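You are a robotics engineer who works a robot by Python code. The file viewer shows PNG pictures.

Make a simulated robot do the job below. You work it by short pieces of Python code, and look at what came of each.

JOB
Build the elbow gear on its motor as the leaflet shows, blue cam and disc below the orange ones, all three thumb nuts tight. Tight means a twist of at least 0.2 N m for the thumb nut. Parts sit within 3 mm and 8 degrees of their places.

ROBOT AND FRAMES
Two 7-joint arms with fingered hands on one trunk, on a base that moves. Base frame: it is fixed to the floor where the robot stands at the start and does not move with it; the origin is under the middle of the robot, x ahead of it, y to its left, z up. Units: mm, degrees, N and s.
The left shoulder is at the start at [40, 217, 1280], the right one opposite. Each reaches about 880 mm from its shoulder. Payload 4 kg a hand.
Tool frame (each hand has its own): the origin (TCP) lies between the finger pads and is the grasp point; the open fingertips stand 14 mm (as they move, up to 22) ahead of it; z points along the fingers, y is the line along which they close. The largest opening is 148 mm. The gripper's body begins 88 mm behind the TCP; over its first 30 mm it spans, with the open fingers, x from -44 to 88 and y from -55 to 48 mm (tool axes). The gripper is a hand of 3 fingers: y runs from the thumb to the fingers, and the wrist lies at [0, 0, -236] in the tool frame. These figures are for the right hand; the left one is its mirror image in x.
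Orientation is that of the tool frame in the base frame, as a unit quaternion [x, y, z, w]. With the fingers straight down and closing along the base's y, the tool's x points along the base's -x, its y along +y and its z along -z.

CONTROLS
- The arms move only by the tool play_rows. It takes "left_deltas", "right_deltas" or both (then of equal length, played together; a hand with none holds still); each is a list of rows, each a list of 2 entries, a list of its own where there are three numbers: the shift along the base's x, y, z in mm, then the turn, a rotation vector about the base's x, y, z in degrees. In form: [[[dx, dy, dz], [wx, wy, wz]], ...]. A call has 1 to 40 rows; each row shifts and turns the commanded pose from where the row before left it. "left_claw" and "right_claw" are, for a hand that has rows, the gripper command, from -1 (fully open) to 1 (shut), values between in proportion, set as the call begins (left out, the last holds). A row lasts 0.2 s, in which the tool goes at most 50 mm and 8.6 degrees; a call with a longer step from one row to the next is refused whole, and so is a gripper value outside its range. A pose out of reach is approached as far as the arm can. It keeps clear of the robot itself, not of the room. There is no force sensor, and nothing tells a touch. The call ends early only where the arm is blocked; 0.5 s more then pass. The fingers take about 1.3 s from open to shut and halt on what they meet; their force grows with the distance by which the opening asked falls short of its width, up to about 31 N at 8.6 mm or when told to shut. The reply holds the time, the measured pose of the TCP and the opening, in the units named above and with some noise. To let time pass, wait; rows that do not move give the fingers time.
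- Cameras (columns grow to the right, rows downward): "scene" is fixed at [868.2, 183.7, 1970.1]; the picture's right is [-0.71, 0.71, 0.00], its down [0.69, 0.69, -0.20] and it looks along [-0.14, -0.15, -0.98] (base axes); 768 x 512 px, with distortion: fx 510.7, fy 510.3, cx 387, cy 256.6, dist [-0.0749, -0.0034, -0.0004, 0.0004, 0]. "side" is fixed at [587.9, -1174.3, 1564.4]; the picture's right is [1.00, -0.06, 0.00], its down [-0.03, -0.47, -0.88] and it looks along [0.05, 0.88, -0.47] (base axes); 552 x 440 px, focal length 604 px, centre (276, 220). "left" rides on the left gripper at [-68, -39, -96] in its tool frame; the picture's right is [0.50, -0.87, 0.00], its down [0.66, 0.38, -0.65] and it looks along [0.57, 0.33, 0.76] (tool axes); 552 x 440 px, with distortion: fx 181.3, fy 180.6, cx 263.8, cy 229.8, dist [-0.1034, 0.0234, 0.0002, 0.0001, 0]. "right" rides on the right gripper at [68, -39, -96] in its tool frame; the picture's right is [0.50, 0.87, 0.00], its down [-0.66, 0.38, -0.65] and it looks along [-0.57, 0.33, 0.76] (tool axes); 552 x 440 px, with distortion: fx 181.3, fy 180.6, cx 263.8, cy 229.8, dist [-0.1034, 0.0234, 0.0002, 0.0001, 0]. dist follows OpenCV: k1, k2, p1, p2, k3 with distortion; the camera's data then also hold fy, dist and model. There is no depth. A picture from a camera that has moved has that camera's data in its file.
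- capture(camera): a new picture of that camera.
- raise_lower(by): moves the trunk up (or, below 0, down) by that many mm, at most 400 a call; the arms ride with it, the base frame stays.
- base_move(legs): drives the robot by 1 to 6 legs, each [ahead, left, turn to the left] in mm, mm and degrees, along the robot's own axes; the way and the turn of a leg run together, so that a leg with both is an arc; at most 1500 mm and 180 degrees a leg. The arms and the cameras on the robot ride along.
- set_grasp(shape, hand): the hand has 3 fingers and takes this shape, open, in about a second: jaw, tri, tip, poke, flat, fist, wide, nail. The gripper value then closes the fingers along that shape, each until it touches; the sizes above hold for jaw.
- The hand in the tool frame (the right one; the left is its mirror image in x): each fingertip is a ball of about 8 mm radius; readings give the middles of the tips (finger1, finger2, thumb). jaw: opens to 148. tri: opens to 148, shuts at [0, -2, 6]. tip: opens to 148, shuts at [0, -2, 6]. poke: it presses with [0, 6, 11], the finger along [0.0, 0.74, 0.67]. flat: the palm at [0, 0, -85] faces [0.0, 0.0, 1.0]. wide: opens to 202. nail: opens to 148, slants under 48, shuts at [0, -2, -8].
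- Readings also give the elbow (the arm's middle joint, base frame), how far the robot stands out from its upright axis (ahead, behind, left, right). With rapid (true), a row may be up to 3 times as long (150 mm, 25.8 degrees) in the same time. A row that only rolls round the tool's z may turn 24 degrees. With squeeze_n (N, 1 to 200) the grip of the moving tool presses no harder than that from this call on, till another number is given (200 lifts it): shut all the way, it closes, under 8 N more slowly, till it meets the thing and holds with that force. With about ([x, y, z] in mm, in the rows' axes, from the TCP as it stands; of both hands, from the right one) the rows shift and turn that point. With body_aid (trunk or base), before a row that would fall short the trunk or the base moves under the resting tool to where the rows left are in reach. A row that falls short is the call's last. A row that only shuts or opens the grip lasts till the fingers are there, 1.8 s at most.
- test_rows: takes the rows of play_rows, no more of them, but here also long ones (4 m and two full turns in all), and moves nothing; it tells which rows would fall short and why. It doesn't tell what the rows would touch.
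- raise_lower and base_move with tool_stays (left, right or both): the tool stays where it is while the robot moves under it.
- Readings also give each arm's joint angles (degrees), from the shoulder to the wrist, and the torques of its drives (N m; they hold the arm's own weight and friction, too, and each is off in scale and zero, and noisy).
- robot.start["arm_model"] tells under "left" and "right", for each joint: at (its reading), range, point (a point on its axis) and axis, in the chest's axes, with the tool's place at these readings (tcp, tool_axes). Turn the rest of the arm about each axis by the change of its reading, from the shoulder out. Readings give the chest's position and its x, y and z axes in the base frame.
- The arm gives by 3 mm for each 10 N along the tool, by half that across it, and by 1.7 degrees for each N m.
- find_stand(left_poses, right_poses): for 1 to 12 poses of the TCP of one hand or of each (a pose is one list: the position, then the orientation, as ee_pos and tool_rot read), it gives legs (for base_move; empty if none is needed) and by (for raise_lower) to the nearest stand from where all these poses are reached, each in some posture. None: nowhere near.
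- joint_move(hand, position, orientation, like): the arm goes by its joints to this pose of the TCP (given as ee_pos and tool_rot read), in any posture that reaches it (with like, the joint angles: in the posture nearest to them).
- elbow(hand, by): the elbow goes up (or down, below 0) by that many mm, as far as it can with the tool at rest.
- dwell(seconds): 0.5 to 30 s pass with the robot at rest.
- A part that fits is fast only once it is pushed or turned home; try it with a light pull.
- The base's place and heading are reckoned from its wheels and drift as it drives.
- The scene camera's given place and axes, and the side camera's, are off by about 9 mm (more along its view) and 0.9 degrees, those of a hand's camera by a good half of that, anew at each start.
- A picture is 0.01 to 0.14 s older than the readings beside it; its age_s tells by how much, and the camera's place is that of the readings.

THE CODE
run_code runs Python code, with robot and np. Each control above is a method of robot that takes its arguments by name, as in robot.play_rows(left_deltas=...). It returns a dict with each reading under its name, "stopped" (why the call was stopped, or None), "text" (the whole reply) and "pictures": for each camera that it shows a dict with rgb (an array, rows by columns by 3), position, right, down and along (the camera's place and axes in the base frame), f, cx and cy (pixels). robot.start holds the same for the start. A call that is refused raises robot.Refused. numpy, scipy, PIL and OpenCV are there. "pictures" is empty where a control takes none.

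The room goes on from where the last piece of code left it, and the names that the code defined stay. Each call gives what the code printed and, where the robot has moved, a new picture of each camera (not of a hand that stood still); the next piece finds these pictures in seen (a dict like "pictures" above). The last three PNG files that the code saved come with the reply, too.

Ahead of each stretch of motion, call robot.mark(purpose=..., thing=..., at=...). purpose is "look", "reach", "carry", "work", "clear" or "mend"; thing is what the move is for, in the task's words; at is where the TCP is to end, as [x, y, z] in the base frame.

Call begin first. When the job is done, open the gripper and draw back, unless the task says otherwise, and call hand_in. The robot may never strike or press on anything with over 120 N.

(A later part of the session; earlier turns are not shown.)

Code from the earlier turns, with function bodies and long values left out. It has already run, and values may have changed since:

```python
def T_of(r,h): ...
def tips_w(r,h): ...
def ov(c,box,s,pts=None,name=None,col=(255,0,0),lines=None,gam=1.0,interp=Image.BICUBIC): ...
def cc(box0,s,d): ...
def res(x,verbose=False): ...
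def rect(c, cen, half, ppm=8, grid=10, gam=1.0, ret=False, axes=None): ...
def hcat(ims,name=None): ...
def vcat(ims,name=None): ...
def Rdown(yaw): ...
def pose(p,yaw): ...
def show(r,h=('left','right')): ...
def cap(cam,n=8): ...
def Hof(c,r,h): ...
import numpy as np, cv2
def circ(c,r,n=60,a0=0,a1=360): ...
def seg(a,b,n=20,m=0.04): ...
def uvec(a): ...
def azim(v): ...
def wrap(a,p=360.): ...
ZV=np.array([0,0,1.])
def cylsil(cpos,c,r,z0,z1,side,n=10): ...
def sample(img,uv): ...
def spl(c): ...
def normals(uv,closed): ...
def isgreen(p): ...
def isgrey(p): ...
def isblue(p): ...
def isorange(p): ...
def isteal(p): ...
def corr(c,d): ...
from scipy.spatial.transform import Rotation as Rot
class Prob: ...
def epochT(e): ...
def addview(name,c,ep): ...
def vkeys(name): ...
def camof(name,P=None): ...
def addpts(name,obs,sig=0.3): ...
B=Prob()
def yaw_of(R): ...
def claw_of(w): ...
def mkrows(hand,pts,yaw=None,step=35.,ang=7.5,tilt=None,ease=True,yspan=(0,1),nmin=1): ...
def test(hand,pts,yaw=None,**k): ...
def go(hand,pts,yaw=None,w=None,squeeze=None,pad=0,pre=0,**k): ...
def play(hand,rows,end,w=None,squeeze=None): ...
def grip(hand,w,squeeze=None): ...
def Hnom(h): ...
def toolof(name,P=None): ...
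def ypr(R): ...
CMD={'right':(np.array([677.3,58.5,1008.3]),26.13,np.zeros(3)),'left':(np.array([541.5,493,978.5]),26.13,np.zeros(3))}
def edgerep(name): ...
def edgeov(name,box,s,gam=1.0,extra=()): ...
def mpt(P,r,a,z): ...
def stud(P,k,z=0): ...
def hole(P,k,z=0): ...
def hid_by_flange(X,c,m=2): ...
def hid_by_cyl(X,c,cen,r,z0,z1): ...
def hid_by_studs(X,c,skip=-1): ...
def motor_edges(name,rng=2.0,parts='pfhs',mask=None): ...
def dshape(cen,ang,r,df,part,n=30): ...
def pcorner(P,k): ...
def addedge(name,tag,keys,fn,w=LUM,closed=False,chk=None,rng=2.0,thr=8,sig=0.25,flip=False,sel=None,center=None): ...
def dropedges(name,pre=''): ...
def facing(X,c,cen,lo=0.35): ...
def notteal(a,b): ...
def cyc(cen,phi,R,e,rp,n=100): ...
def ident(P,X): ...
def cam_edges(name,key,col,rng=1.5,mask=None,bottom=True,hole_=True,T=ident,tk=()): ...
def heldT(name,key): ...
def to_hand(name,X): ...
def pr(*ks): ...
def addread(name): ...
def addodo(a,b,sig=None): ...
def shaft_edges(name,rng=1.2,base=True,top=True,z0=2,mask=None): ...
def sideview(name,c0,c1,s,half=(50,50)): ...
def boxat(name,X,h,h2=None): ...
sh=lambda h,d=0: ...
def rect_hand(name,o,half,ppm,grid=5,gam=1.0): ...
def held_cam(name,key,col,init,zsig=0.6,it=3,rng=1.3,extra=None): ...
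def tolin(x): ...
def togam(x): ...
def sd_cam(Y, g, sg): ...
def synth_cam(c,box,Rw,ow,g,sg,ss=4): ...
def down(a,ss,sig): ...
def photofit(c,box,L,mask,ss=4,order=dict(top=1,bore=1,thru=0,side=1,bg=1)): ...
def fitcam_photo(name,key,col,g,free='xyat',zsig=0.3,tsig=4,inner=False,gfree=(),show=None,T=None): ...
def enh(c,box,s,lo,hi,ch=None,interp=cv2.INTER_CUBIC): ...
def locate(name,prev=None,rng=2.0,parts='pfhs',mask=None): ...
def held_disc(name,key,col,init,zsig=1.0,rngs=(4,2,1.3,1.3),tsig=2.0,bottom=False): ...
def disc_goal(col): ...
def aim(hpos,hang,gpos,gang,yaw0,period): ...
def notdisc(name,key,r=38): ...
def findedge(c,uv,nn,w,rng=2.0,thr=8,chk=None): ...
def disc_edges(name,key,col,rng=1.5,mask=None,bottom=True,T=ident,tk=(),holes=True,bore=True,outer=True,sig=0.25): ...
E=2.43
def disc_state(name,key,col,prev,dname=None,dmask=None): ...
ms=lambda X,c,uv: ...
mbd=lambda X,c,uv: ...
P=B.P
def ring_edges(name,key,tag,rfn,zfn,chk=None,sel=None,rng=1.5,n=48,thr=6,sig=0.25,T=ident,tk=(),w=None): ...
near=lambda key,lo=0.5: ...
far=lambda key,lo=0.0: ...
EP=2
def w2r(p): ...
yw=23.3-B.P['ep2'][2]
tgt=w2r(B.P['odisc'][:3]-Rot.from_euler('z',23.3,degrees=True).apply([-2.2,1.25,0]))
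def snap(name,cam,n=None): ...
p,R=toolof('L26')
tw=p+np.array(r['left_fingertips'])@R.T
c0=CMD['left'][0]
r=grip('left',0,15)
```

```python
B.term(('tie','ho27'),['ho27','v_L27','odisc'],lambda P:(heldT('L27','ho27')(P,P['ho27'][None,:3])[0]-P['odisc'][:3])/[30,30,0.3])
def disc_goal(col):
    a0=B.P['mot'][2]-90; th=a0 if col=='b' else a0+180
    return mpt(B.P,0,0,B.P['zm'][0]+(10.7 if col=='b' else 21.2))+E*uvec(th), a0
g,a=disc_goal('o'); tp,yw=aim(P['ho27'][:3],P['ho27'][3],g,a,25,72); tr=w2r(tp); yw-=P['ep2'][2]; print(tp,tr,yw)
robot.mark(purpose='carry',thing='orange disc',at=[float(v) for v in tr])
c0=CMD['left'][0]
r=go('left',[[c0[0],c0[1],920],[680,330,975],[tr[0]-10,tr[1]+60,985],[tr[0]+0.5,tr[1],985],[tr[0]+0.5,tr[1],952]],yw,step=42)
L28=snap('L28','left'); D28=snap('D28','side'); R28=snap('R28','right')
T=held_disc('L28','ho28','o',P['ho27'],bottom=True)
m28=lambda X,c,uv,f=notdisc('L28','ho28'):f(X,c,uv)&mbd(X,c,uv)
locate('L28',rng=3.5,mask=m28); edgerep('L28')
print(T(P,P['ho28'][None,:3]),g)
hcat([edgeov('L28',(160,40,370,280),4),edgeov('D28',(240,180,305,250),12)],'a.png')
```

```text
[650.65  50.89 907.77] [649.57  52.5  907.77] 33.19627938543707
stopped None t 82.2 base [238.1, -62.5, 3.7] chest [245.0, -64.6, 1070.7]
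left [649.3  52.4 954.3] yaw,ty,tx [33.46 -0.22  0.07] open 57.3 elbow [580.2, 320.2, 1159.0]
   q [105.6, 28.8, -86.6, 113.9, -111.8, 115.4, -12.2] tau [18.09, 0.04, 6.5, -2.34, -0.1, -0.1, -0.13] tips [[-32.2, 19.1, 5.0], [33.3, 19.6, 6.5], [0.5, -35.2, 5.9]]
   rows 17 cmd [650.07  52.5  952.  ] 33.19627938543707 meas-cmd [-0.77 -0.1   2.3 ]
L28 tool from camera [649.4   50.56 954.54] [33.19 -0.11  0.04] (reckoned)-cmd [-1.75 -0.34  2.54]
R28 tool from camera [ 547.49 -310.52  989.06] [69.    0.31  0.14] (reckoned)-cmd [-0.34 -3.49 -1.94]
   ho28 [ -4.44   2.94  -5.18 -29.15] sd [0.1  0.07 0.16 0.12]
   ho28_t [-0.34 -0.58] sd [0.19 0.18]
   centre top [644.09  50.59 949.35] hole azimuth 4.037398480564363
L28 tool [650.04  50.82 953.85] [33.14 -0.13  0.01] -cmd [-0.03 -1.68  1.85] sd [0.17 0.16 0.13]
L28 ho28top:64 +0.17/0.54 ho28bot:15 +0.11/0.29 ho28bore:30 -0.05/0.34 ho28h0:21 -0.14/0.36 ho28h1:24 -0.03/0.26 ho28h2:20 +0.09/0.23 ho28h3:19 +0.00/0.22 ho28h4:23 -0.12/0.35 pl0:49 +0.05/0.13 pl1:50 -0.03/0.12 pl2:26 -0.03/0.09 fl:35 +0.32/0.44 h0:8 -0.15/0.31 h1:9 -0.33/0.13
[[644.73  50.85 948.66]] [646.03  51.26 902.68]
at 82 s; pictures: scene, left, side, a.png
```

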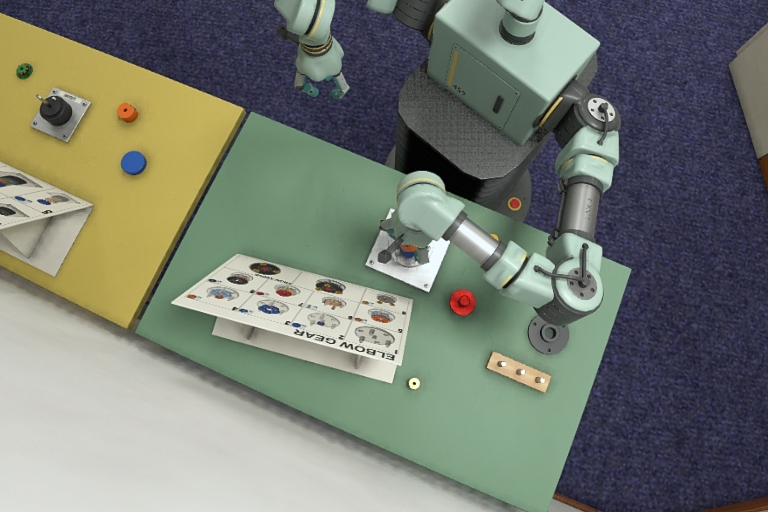

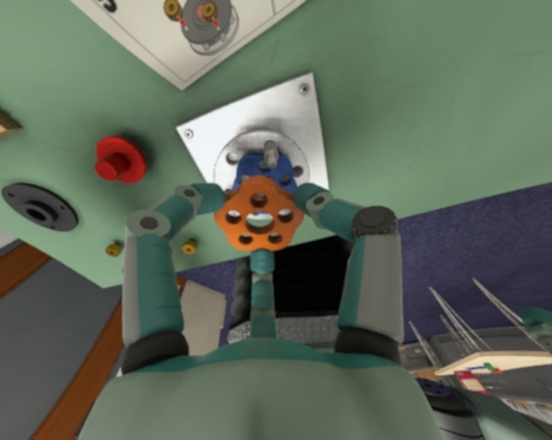

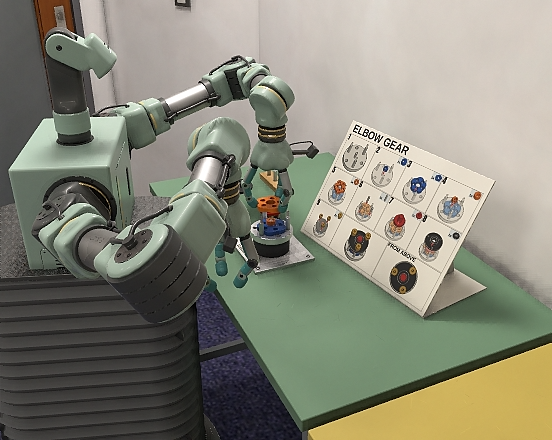

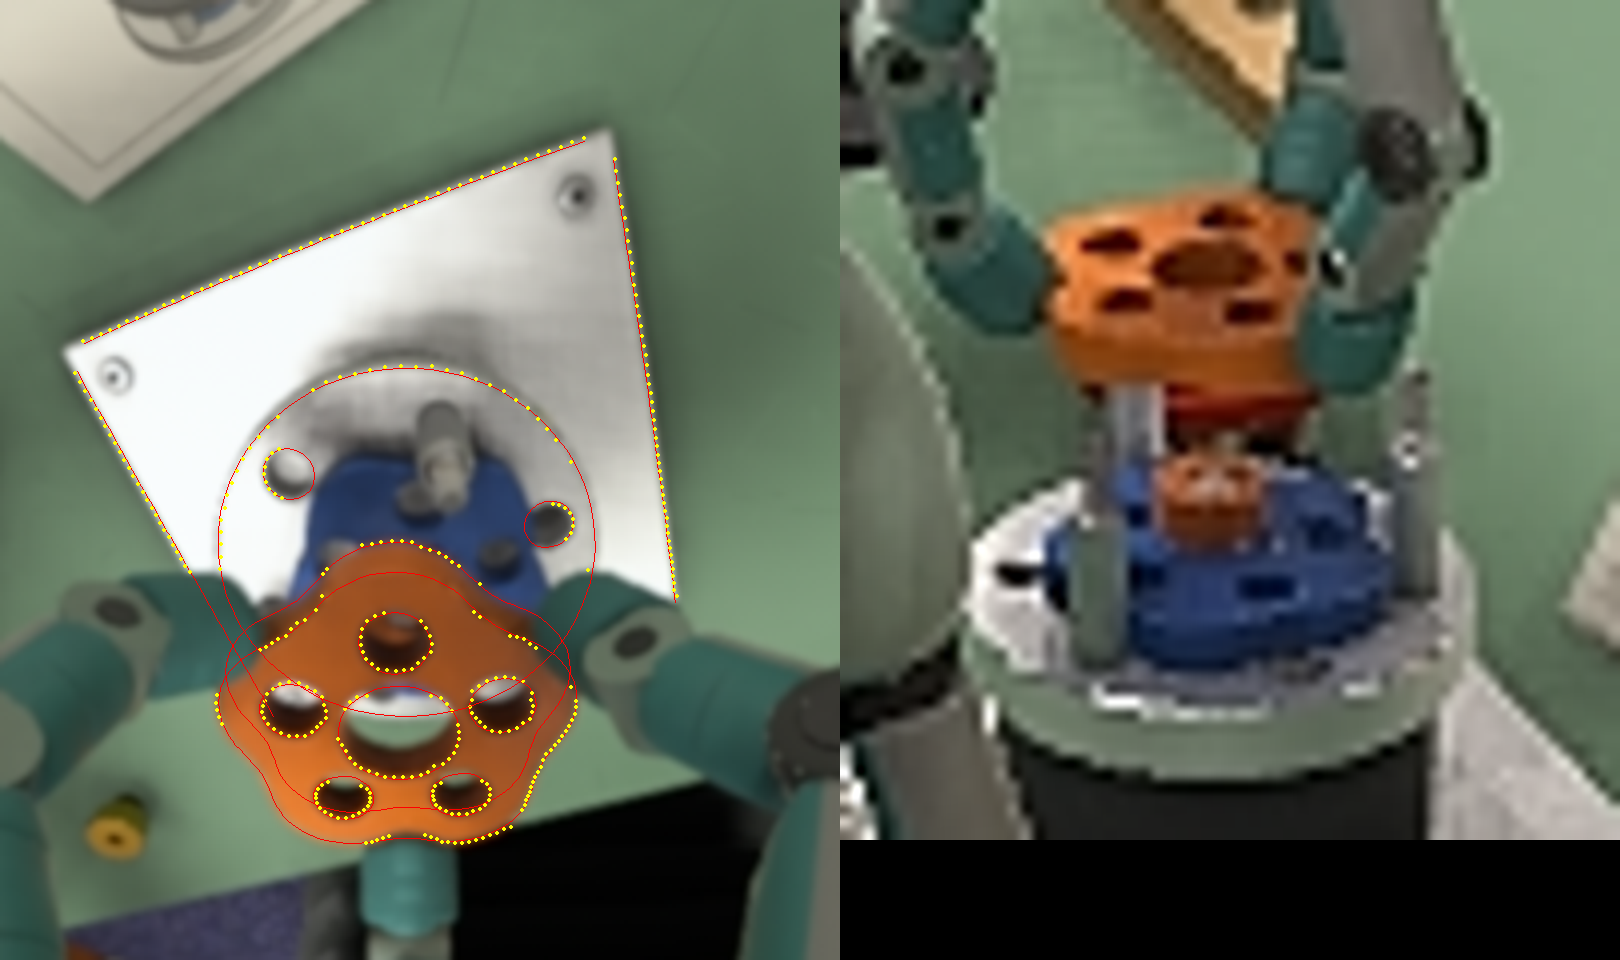

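```python
T=heldT('L28','ho28')
for it in range(2):
    disc_edges('D28','ho28','o',1.0,T=T,tk=['ho28_t','v_L28','ep2'],mask=lambda X,c,uv:(uv[:,0]<278.5)&(uv[:,0]>258))
    B.solve(it=3)
pr('ep2','he_left','ho28','ho28_t','mot','zm','eb_left'); edgerep('D28')
g,a=disc_goal('o'); print(g-T(P,P['ho28'][None,:3])[0],wrap(a-P['ho28'][3]-ypr(toolof('L28')[1])[0],72))
hcat([edgeov('D28',(250,188,295,225),18),edgeov('R28',(175,275,245,345),10,extra=[T(P,cyc(P['ho28'][:3],P['ho28'][3]+36,38,2.43,6.2))])],'a.png')
```

```text
ep2 [ 1.07 -1.72 -0.33] sd [0.45 0.45 0.05]
   he_left [ 1.56  1.29 -7.38 -0.18  0.38  0.88] sd [0.55 0.5  0.47 0.06 0.05 0.05]
   ho28 [ -4.14   3.03  -5.33 -29.17] sd [0.51 0.52 0.4  0.12]
   ho28_t [-0.3  -0.47] sd [0.18 0.18]
   mot [646.92  48.99  21.21] sd [0.15 0.15 0.05]
   zm [881.47] sd [0.36]
   eb_left [0.58] sd [0.02]
D28 ho28top:45 +0.12/0.41 ho28bot:12 -0.04/0.21 ho28bore:31 -0.02/0.17 ho28h0:10 +0.11/0.18 ho28h1:21 +0.29/0.19 ho28h2:24 -0.01/0.15 ho28h3:24 +0.17/0.16 ho28h4:22 +0.20/0.19
[  1.15   0.36 -45.95] -0.7726801183172256
at 82 s; pictures: a.png
```

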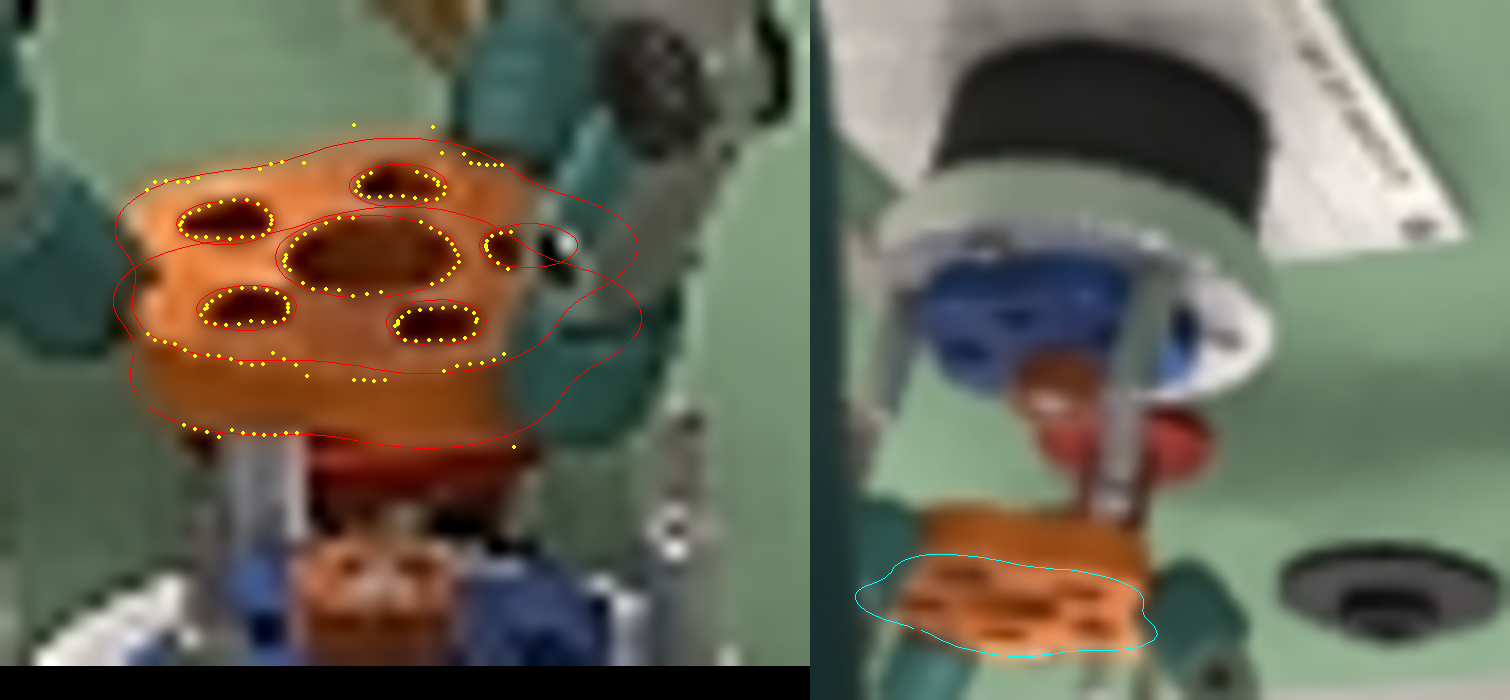

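```python
def disc_state(name,key,col,prev):
    T=held_disc(name,key,col,B.P[prev],rngs=(2,1.3,1.3),bottom=True); f=notdisc(name,key)
    locate(name,rng=2.5,mask=lambda X,c,uv:f(X,c,uv)&mbd(X,c,uv))
    g,a=disc_goal(col); X=T(B.P,B.P[key][None,:3])[0]; da=wrap(a-B.P[key][3]-ypr(toolof(name)[1])[0],72)
    print('   to goal',g-X,'turn',da); return g-X,da
c0=CMD['left'][0]
r=go('left',[[c0[0]+1.15,c0[1]+0.36,942],[c0[0]+1.15,c0[1]+0.36,929.5]],CMD['left'][1]-0.77,step=6)
L29=snap('L29','left'); D29=snap('D29','side')
d,da=disc_state('L29','ho29','o','ho28')
T=heldT('L29','ho29')
hcat([edgeov('L29',(190,110,330,270),5,gam=0.7),edgeov('D29',(245,195,300,245),15,extra=[T(P,circ(P['ho29'][:3],11.6)),T(P,cyc(P['ho29'][:3],P['ho29'][3]+36,38,2.43,6.2))])],'a.png')
```

```text
stopped None t 83.7 base [238.1, -62.5, 3.7] chest [245.0, -64.6, 1070.7]
left [649.   53.1 931.4] yaw,ty,tx [32.41  0.03  0.11] open 57.3 elbow [583.1, 324.9, 1148.7]
   q [103.3, 29.1, -87.8, 115.1, -113.4, 113.5, -11.8] tau [18.14, -0.18, 6.44, -2.35, -0.14, -0.14, -0.13] tips [[-32.2, 19.1, 5.0], [33.3, 19.6, 6.5], [0.5, -35.2, 5.9]]
   rows 5 cmd [651.22  52.86 929.5 ] 32.42627938543707 meas-cmd [-2.22  0.24  1.9 ]
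L29 tool from camera [650.49  51.39 932.82] [32.11  0.02  0.05] (reckoned)-cmd [-1.8   0.28  3.32]
   ho29 [ -4.27   3.06  -5.26 -29.01] sd [0.1  0.07 0.16 0.12]
   ho29_t [-0.42 -0.99] sd [0.18 0.18]
   centre top [645.25  51.72 927.56] hole azimuth 3.0978909704005986
L29 tool [650.82  51.9  931.86] [32.11  0.02  0.12] -cmd [-0.4  -0.96  2.36] sd [0.15 0.14 0.12]
   to goal [  0.46  -0.97 -23.93] turn 0.1031490543851703
at 84 s; pictures: scene, left, side, a.png
```

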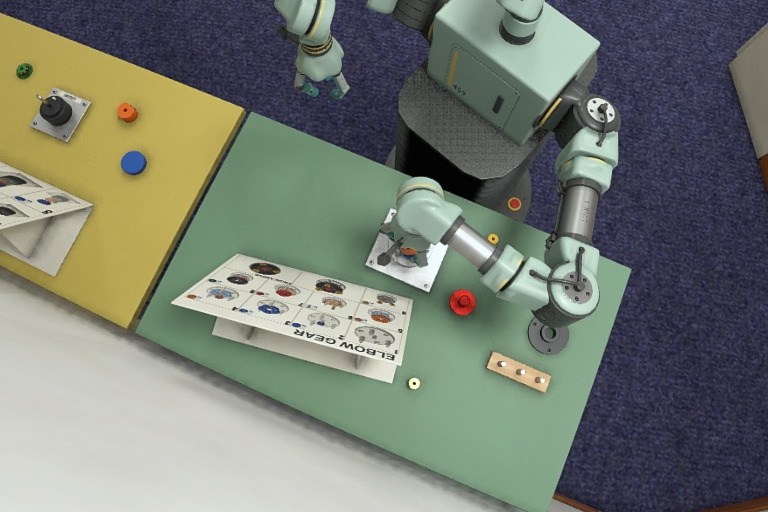

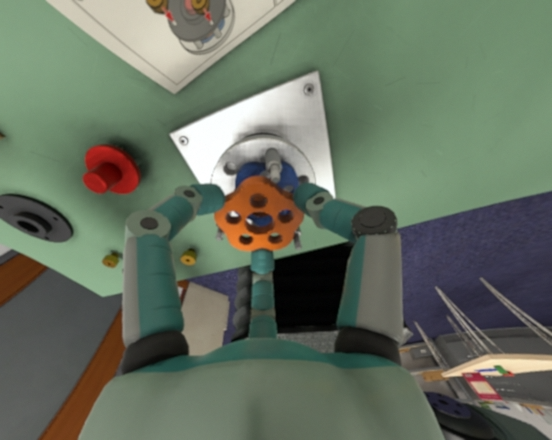

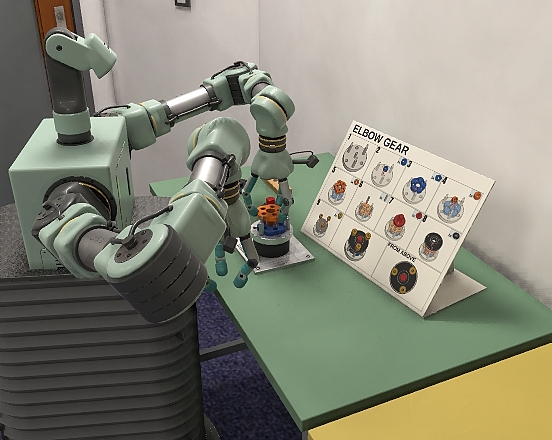

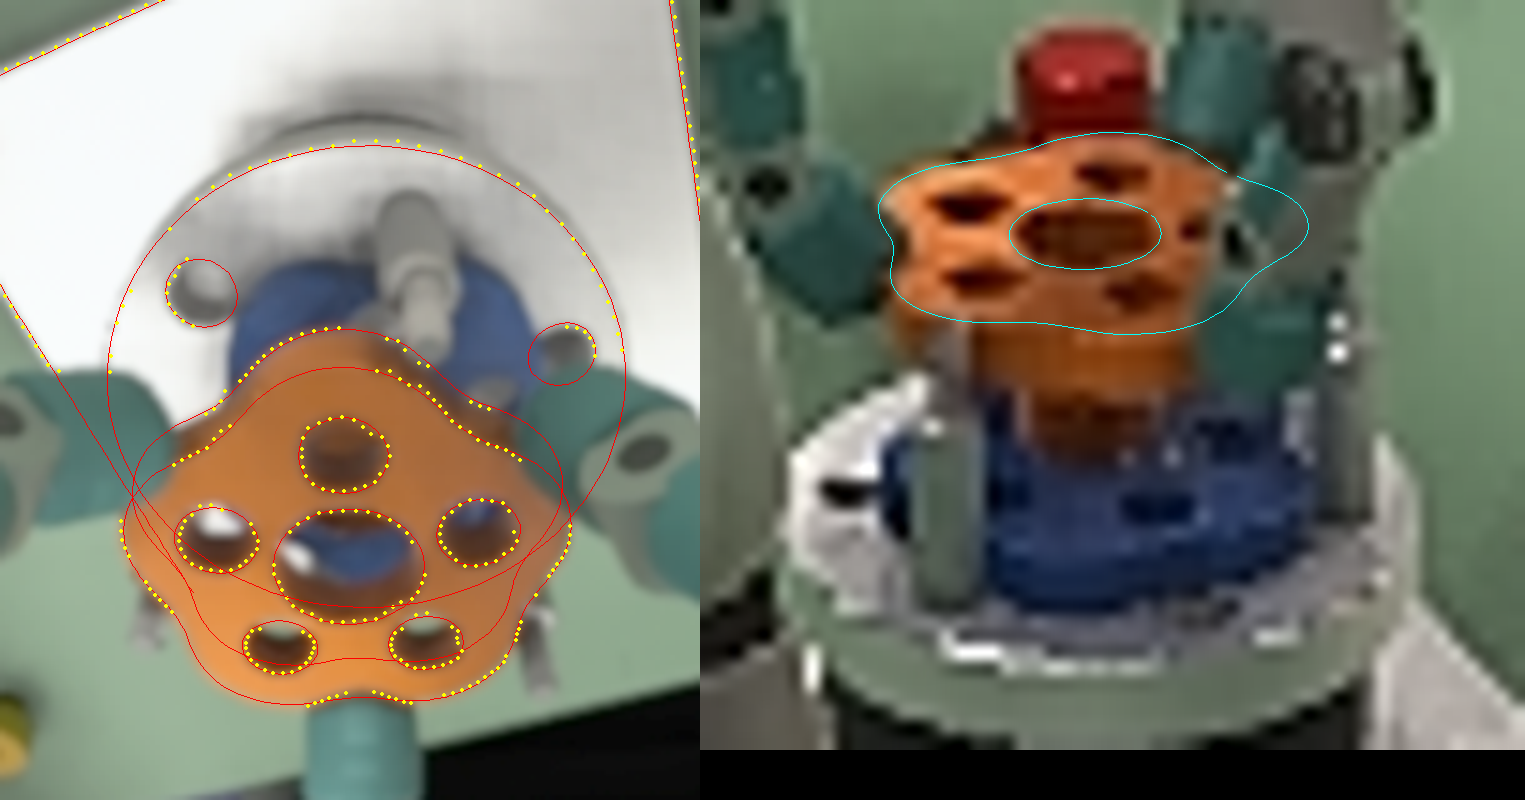

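```python
c0=CMD['left'][0]
r=go('left',[[c0[0]+0.25,c0[1]-0.9,928.5],[c0[0]+0.25,c0[1]-0.9,926],[c0[0]+0.25,c0[1]-0.9,918.5]],step=2.2)
L30=snap('L30','left'); D30=snap('D30','side')
d,da=disc_state('L30','ho30','o','ho29')
T=heldT('L30','ho30')
hcat([edgeov('L30',(190,110,330,270),5,gam=0.7),edgeov('D30',(245,195,300,245),15,extra=[T(P,circ(P['ho30'][:3],11.6)),T(P,cyc(P['ho30'][:3],P['ho30'][3]+36,38,2.43,6.2))])],'a.png')
```

```text
stopped None t 85.3 base [238.1, -62.5, 3.7] chest [245.0, -64.6, 1070.7]
left [649.3  52.4 920.6] yaw,ty,tx [32.52  0.06  0.22] open 57.7 elbow [582.5, 323.7, 1141.4]
   q [102.0, 28.9, -88.3, 115.4, -114.4, 112.6, -10.9] tau [18.13, -0.6, 6.52, -2.03, -0.17, -0.16, -0.06] tips [[-32.2, 19.1, 5.0], [33.3, 19.6, 6.5], [0.5, -35.2, 5.9]]
   rows 7 cmd [651.47  51.96 918.5 ] 32.42627938543707 meas-cmd [-2.17  0.44  2.1 ]
L30 tool from camera [650.23  49.57 920.67] [32.28  0.06  0.06] (reckoned)-cmd [-2.3  -0.64  2.17]
   ho30 [ -4.3    3.4   -5.33 -29.33] sd [0.1  0.07 0.16 0.13]
   ho30_t [-0.32 -0.74] sd [0.19 0.18]
   centre top [644.77  50.16 915.35] hole azimuth 2.9431227329562546
L30 tool [651.11  50.11 920.55] [32.21  0.03  0.17] -cmd [-0.36 -1.85  2.05] sd [0.15 0.13 0.11]
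   to goal [  0.38   0.55 -12.56] turn 0.3348715653883403
at 85 s; pictures: scene, left, side, a.png
```

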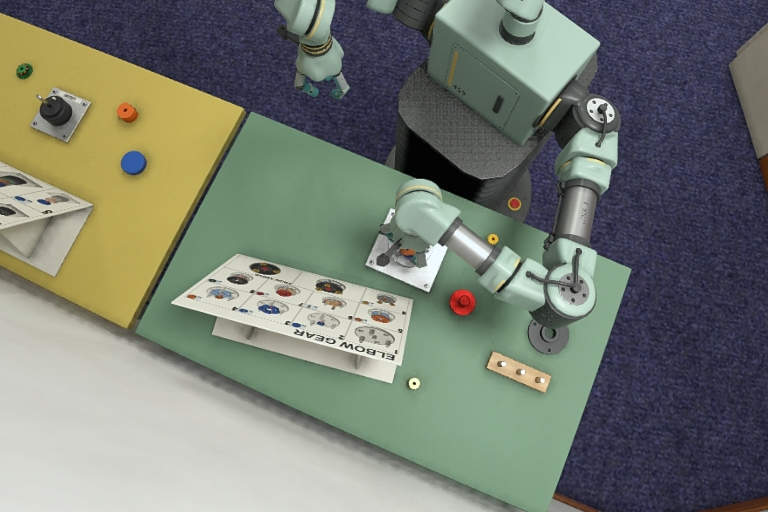

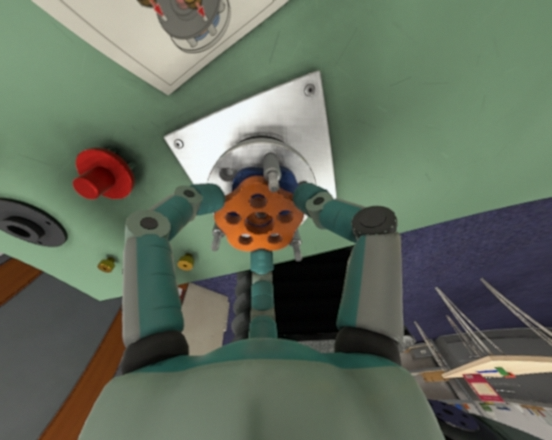

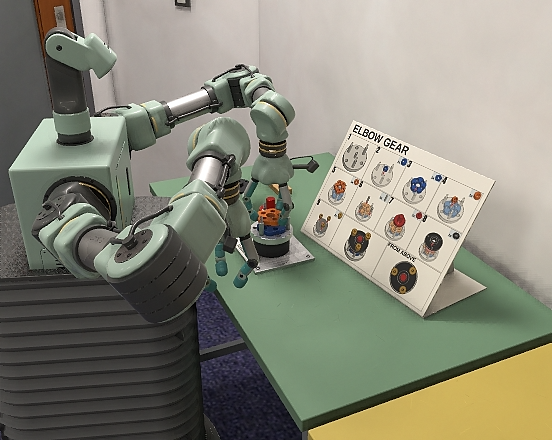

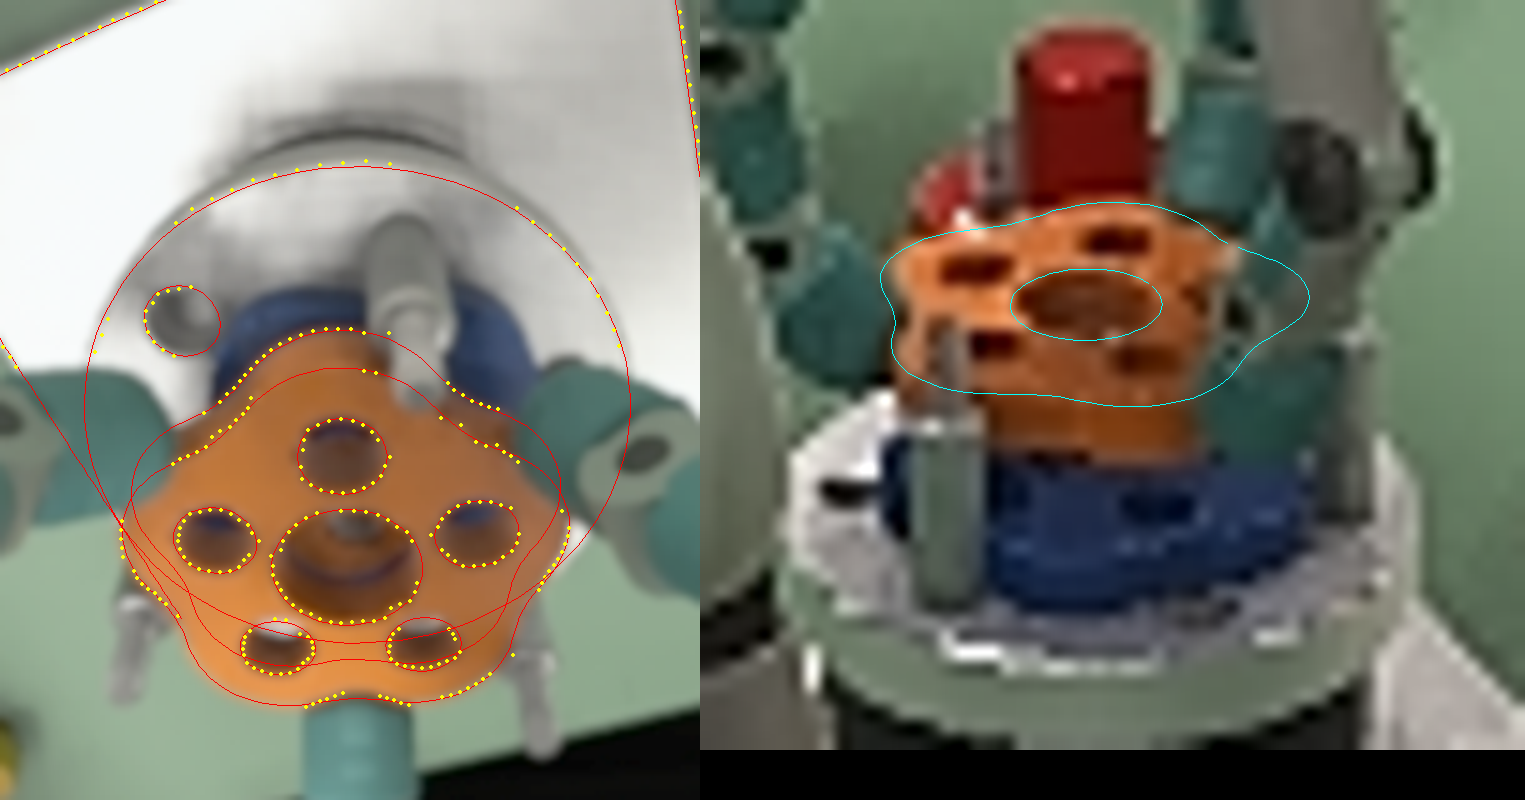

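```python
c0=CMD['left'][0]
r=go('left',[[c0[0]+0.2,c0[1]+0.5,917.7],[c0[0]+0.2,c0[1]+0.5,916],[c0[0]+0.2,c0[1]+0.5,904.5]],CMD['left'][1]+0.3,step=2.2,yspan=(0,0.3))
L31=snap('L31','left'); D31=snap('D31','side')
d,da=disc_state('L31','ho31','o','ho30')
hcat([edgeov('L31',(190,120,330,280),5,gam=0.7),edgeov('D31',(245,195,300,245),15)],'a.png')
```

```text
stopped None t 87.3 base [238.1, -62.5, 3.7] chest [244.6, -64.6, 1070.7]
left [650.2  52.5 908.6] yaw,ty,tx [32.77  0.   -0.  ] open 57.3 elbow [585.6, 323.9, 1135.4]
   q [100.6, 29.0, -89.0, 116.0, -115.5, 111.6, -9.7] tau [16.59, -0.31, 5.51, -2.18, -0.19, -0.26, -0.12] tips [[-31.9, 18.5, 5.7], [32.7, 20.4, 4.6], [0.5, -35.2, 5.9]]
   rows 9 cmd [651.67  52.46 904.5 ] 32.72627938543707 meas-cmd [-1.47  0.04  4.1 ]
L31 tool from camera [650.76  50.71 909.24] [32.5   0.11  0.14] (reckoned)-cmd [-1.98 -0.    4.74]
   ho31 [ -3.86   3.4   -4.92 -29.79] sd [0.11 0.08 0.17 0.12]
   ho31_t [ 0.12 -0.12] sd [0.2  0.18]
   centre top [645.67  51.51 904.33] hole azimuth 2.713276287300559
L31 tool [651.1   50.59 908.5 ] [32.55  0.03  0.16] -cmd [-0.57 -1.86  4.  ] sd [0.16 0.13 0.1 ]
   to goal [ 0.02 -0.13 -0.91] turn 0.4376659335637072
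at 87 s; pictures: scene, left, side, a.png
```

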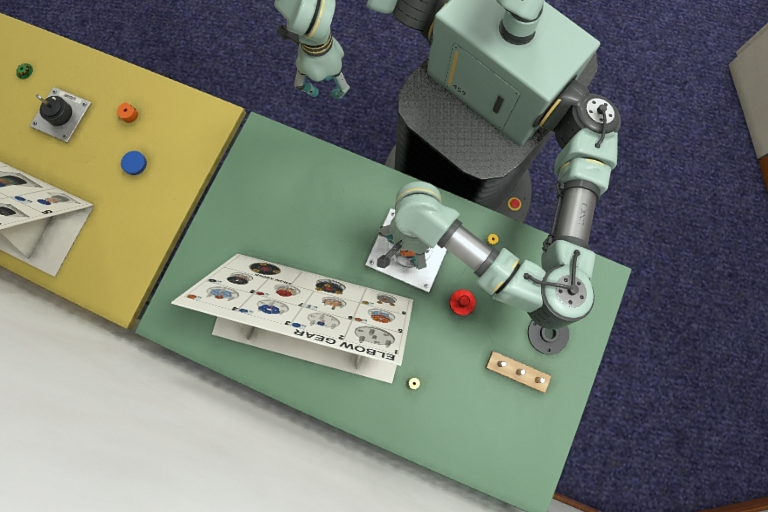

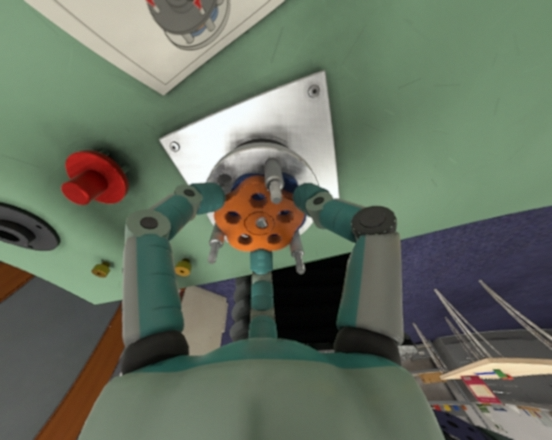

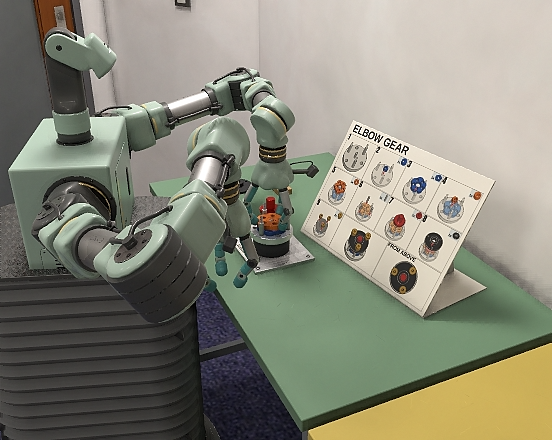

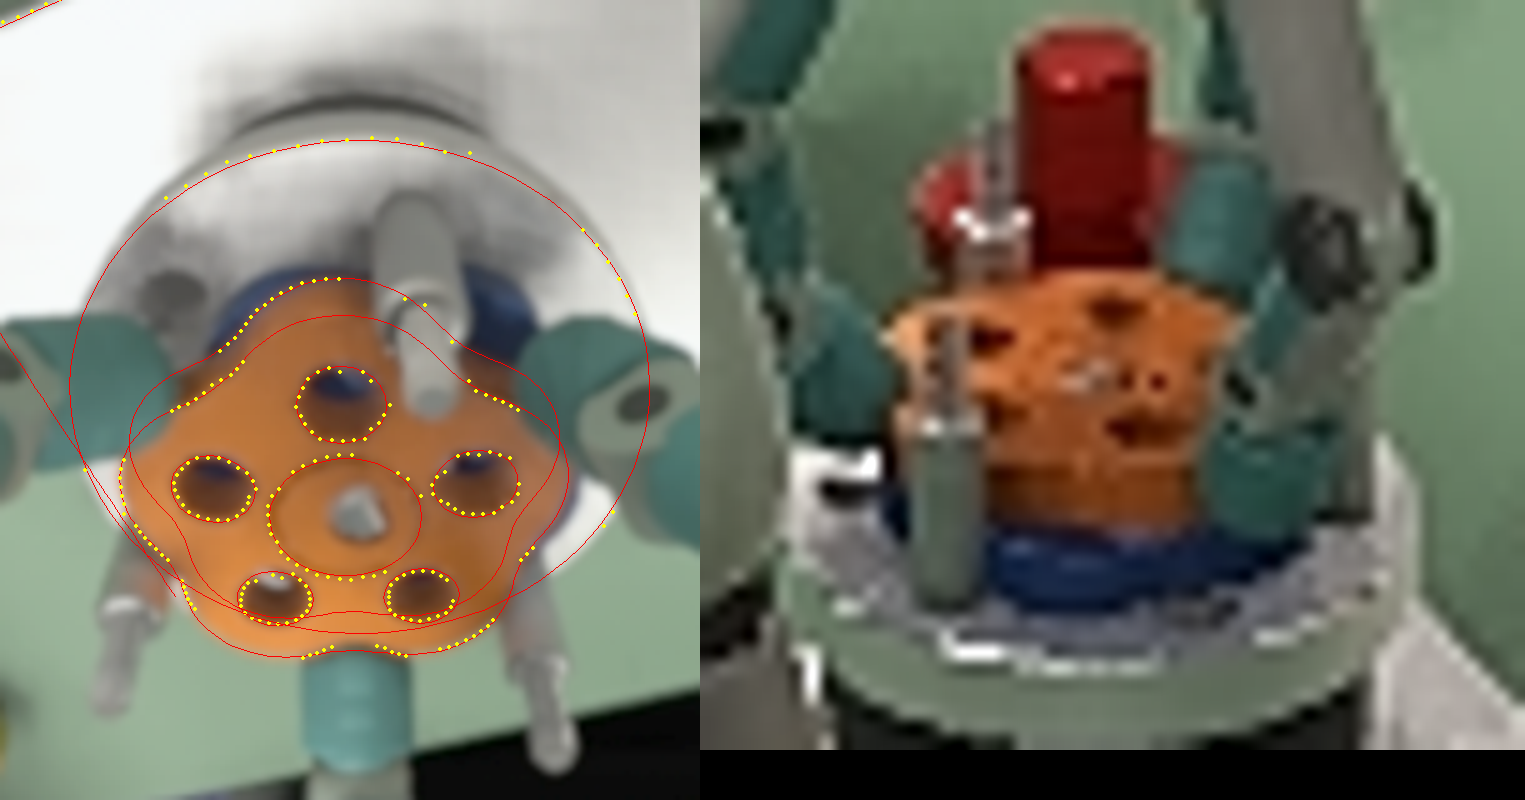

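```python
robot.mark(purpose='clear',thing='orange disc',at=[650,60,960])
c0=CMD['left'][0]
r=go('left',[[c0[0],c0[1],940],[651,62,958]],30,w=76,pre=2,step=22)
L32=snap('L32','left'); D32=snap('D32','side'); R32=snap('R32','right')
g,a=disc_goal('o'); B.par('ods',np.r_[g+0.8*ZV,a])
mst=lambda X,c,uv:~hid_by_cyl(X,c,B.P['mot'],38,881,904)
locate('L32',rng=3,mask=mst)
ms=lambda X,c,uv:~hid_by_studs(X,c)
for it in range(3):
    disc_edges('L32','ods','o',1.3,mask=ms,bore=False,bottom=False); disc_edges('D32','ods','o',1.0,mask=ms,bore=False,bottom=False); B.solve(['ods'])
B.solve(it=2)
pr('ods','bds','ep2','he_left','p_p1','p_p2','p_p3'); print(B.P['ods']-np.r_[disc_goal('o')[0],a],B.P['bds']-np.r_[disc_goal('b')[0],a])
hcat([edgeov('L32',boxat('L32',g,55),7,gam=0.8),edgeov('D32',(245,200,300,250),15)],'a.png')
```

```text
stopped None t 89.8 base [238.1, -62.5, 3.7] chest [244.8, -64.4, 1070.7]
left [649.   62.6 959.2] yaw,ty,tx [30.02 -0.06 -0.22] open 75.9 elbow [573.7, 330.8, 1170.6]
   q [106.9, 30.2, -87.4, 113.9, -110.6, 115.1, -16.9] tau [18.71, -0.23, 6.25, -2.95, 0.0, -0.01, -0.13] tips [[-39.4, 23.5, 6.2], [40.1, 23.7, 5.5], [0.6, -46.4, 6.3]]
   rows 6 cmd [651.  62. 958.] 30 meas-cmd [-2.   0.6  1.2]
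L32 tool from camera [650.67  60.19 960.63] [29.64  0.02 -0.06] (reckoned)-cmd [-1.45 -0.07  2.63]
R32 tool from camera [ 547.25 -310.46  989.14] [68.99  0.3   0.13] (reckoned)-cmd [-0.53 -3.3  -1.86]
L32 tool [650.47  60.   960.  ] [29.69 -0.06 -0.13] -cmd [-0.53 -2.    2.  ] sd [0.17 0.16 0.12]
   ods [646.28  51.45 903.65 -69.13] sd [0.18 0.17 0.33 0.14]
   bds [647.97  46.52 892.24 -68.6 ] sd [0.17 0.18 0.35 0.14]
   ep2 [ 1.26 -1.56 -0.3 ] sd [0.42 0.42 0.04]
   he_left [ 1.94  1.29 -7.37 -0.16  0.34  0.85] sd [0.47 0.43 0.4  0.04 0.04 0.04]
   p_p1 [693.16 371.93 868.07] sd [0.39 0.43 0.5 ]
   p_p2 [676.72 413.66 868.09] sd [0.42 0.41 0.5 ]
   p_p3 [660.77 455.84 868.08] sd [0.37 0.37 0.5 ]
[ 0.23  0.18  0.94 -0.34] [ 0.16 -0.21  0.02  0.19]
at 90 s; pictures: scene, left, side, a.png
```

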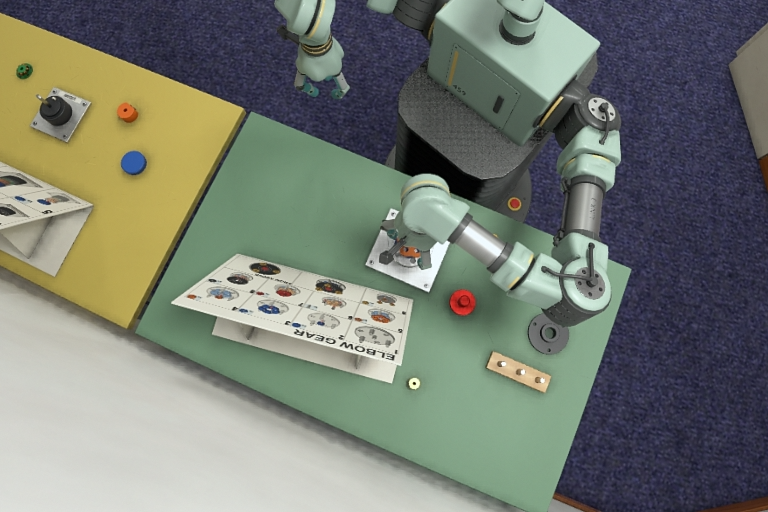

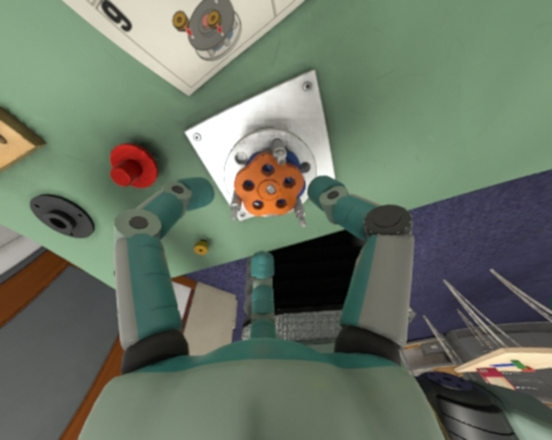

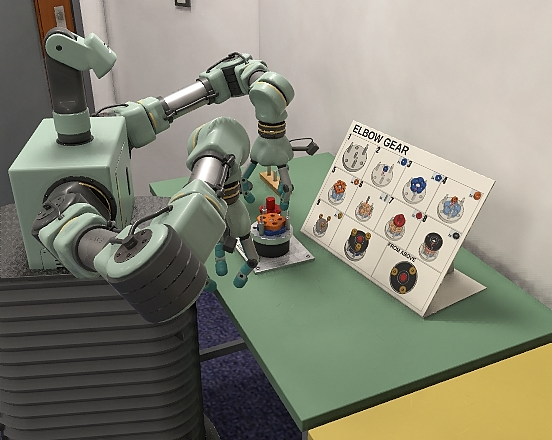

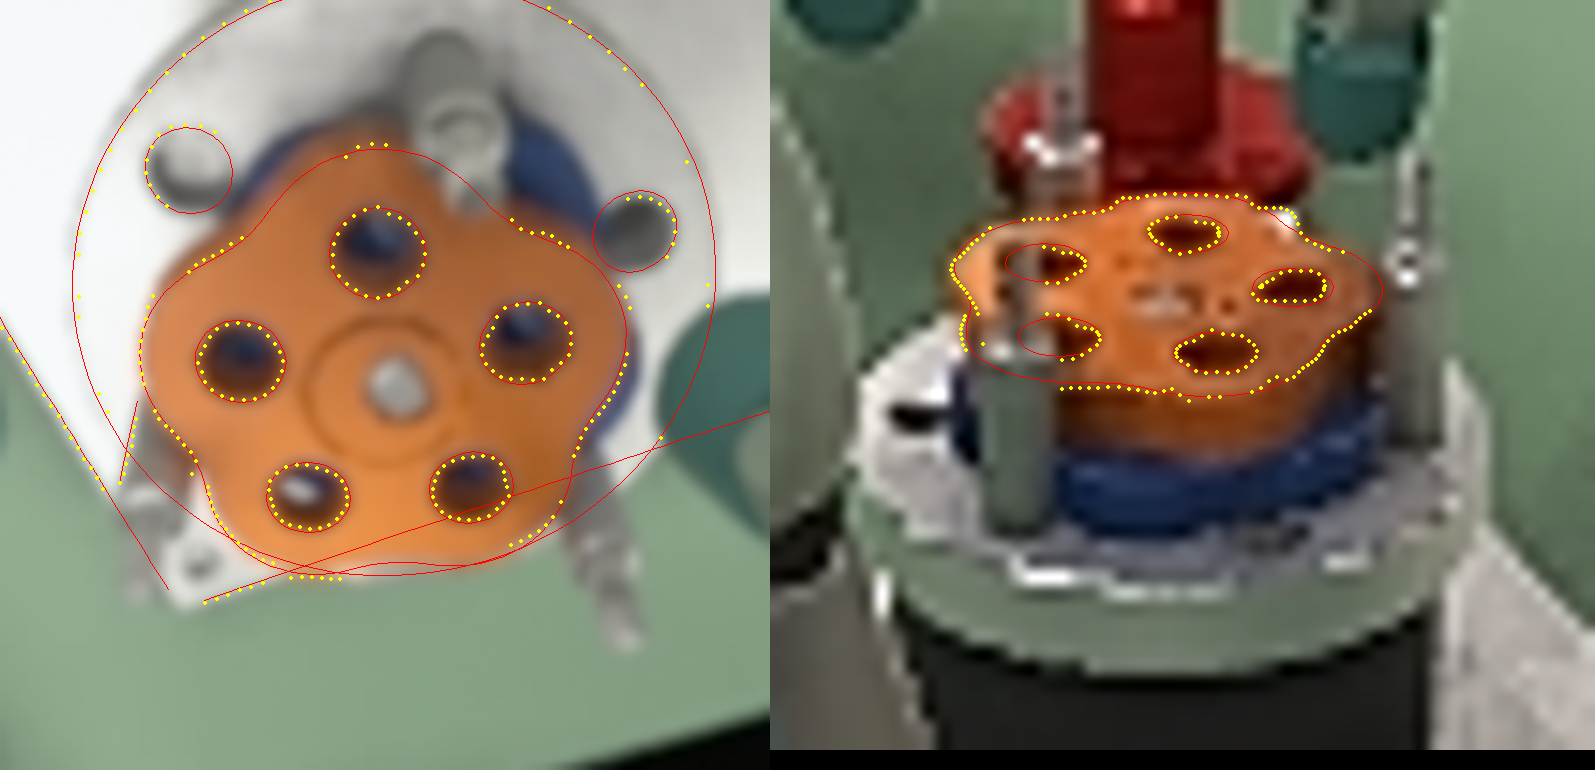

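```python
def Rz(a): return Rot.from_euler('z',a,degrees=True)
FC=np.array([-0.8,0.3,0])
p1=B.P['p_p1']; tr=w2r(p1-Rz(21.2).apply(FC))+[1,0,0]
robot.mark(purpose='reach',thing='pin',at=[float(tr[0]),float(tr[1]),869])
r=go('left',[[655,160,970],[tr[0],tr[1],950],[tr[0],tr[1],905],[tr[0],tr[1],886]],21.5,w=22,step=42)
L33=snap('L33','left'); D33=snap('D33','side')
c=camof('L33'); ex=[circ(B.P['p_p%d'%k]-dz*ZV,5.5) for k in(1,2,3) for dz in(0,33)]
hcat([edgeov('L33',(170,130,350,280),6,extra=ex),edgeov('D33',(250,140,310,200),10,extra=ex)],'a.png')
```

```text
stopped None t 93.5 base [238.1, -62.5, 3.7] chest [245.9, -64.7, 1070.3]
left [691.4 372.2 888.2] yaw,ty,tx [21.56 -0.07  0.25] open 22.1 elbow [429.0, 481.4, 1124.6]
   q [108.4, 63.7, -105.7, 97.2, -117.4, 109.2, -74.7] tau [14.82, -3.94, 7.13, -2.11, -0.01, -0.13, -0.05] tips [[-15.4, 8.1, 7.3], [15.9, 9.5, 6.5], [0.8, -18.4, 6.0]]
   rows 12 cmd [692.06 373.75 886.  ] 21.5 meas-cmd [-0.66 -1.55  2.2 ]
L33 tool from camera [693.98 371.4  889.18] [21.35 -0.13  0.24] (reckoned)-cmd [-1.04 -0.54  3.18]
at 93 s; pictures: scene, left, side, a.png
```

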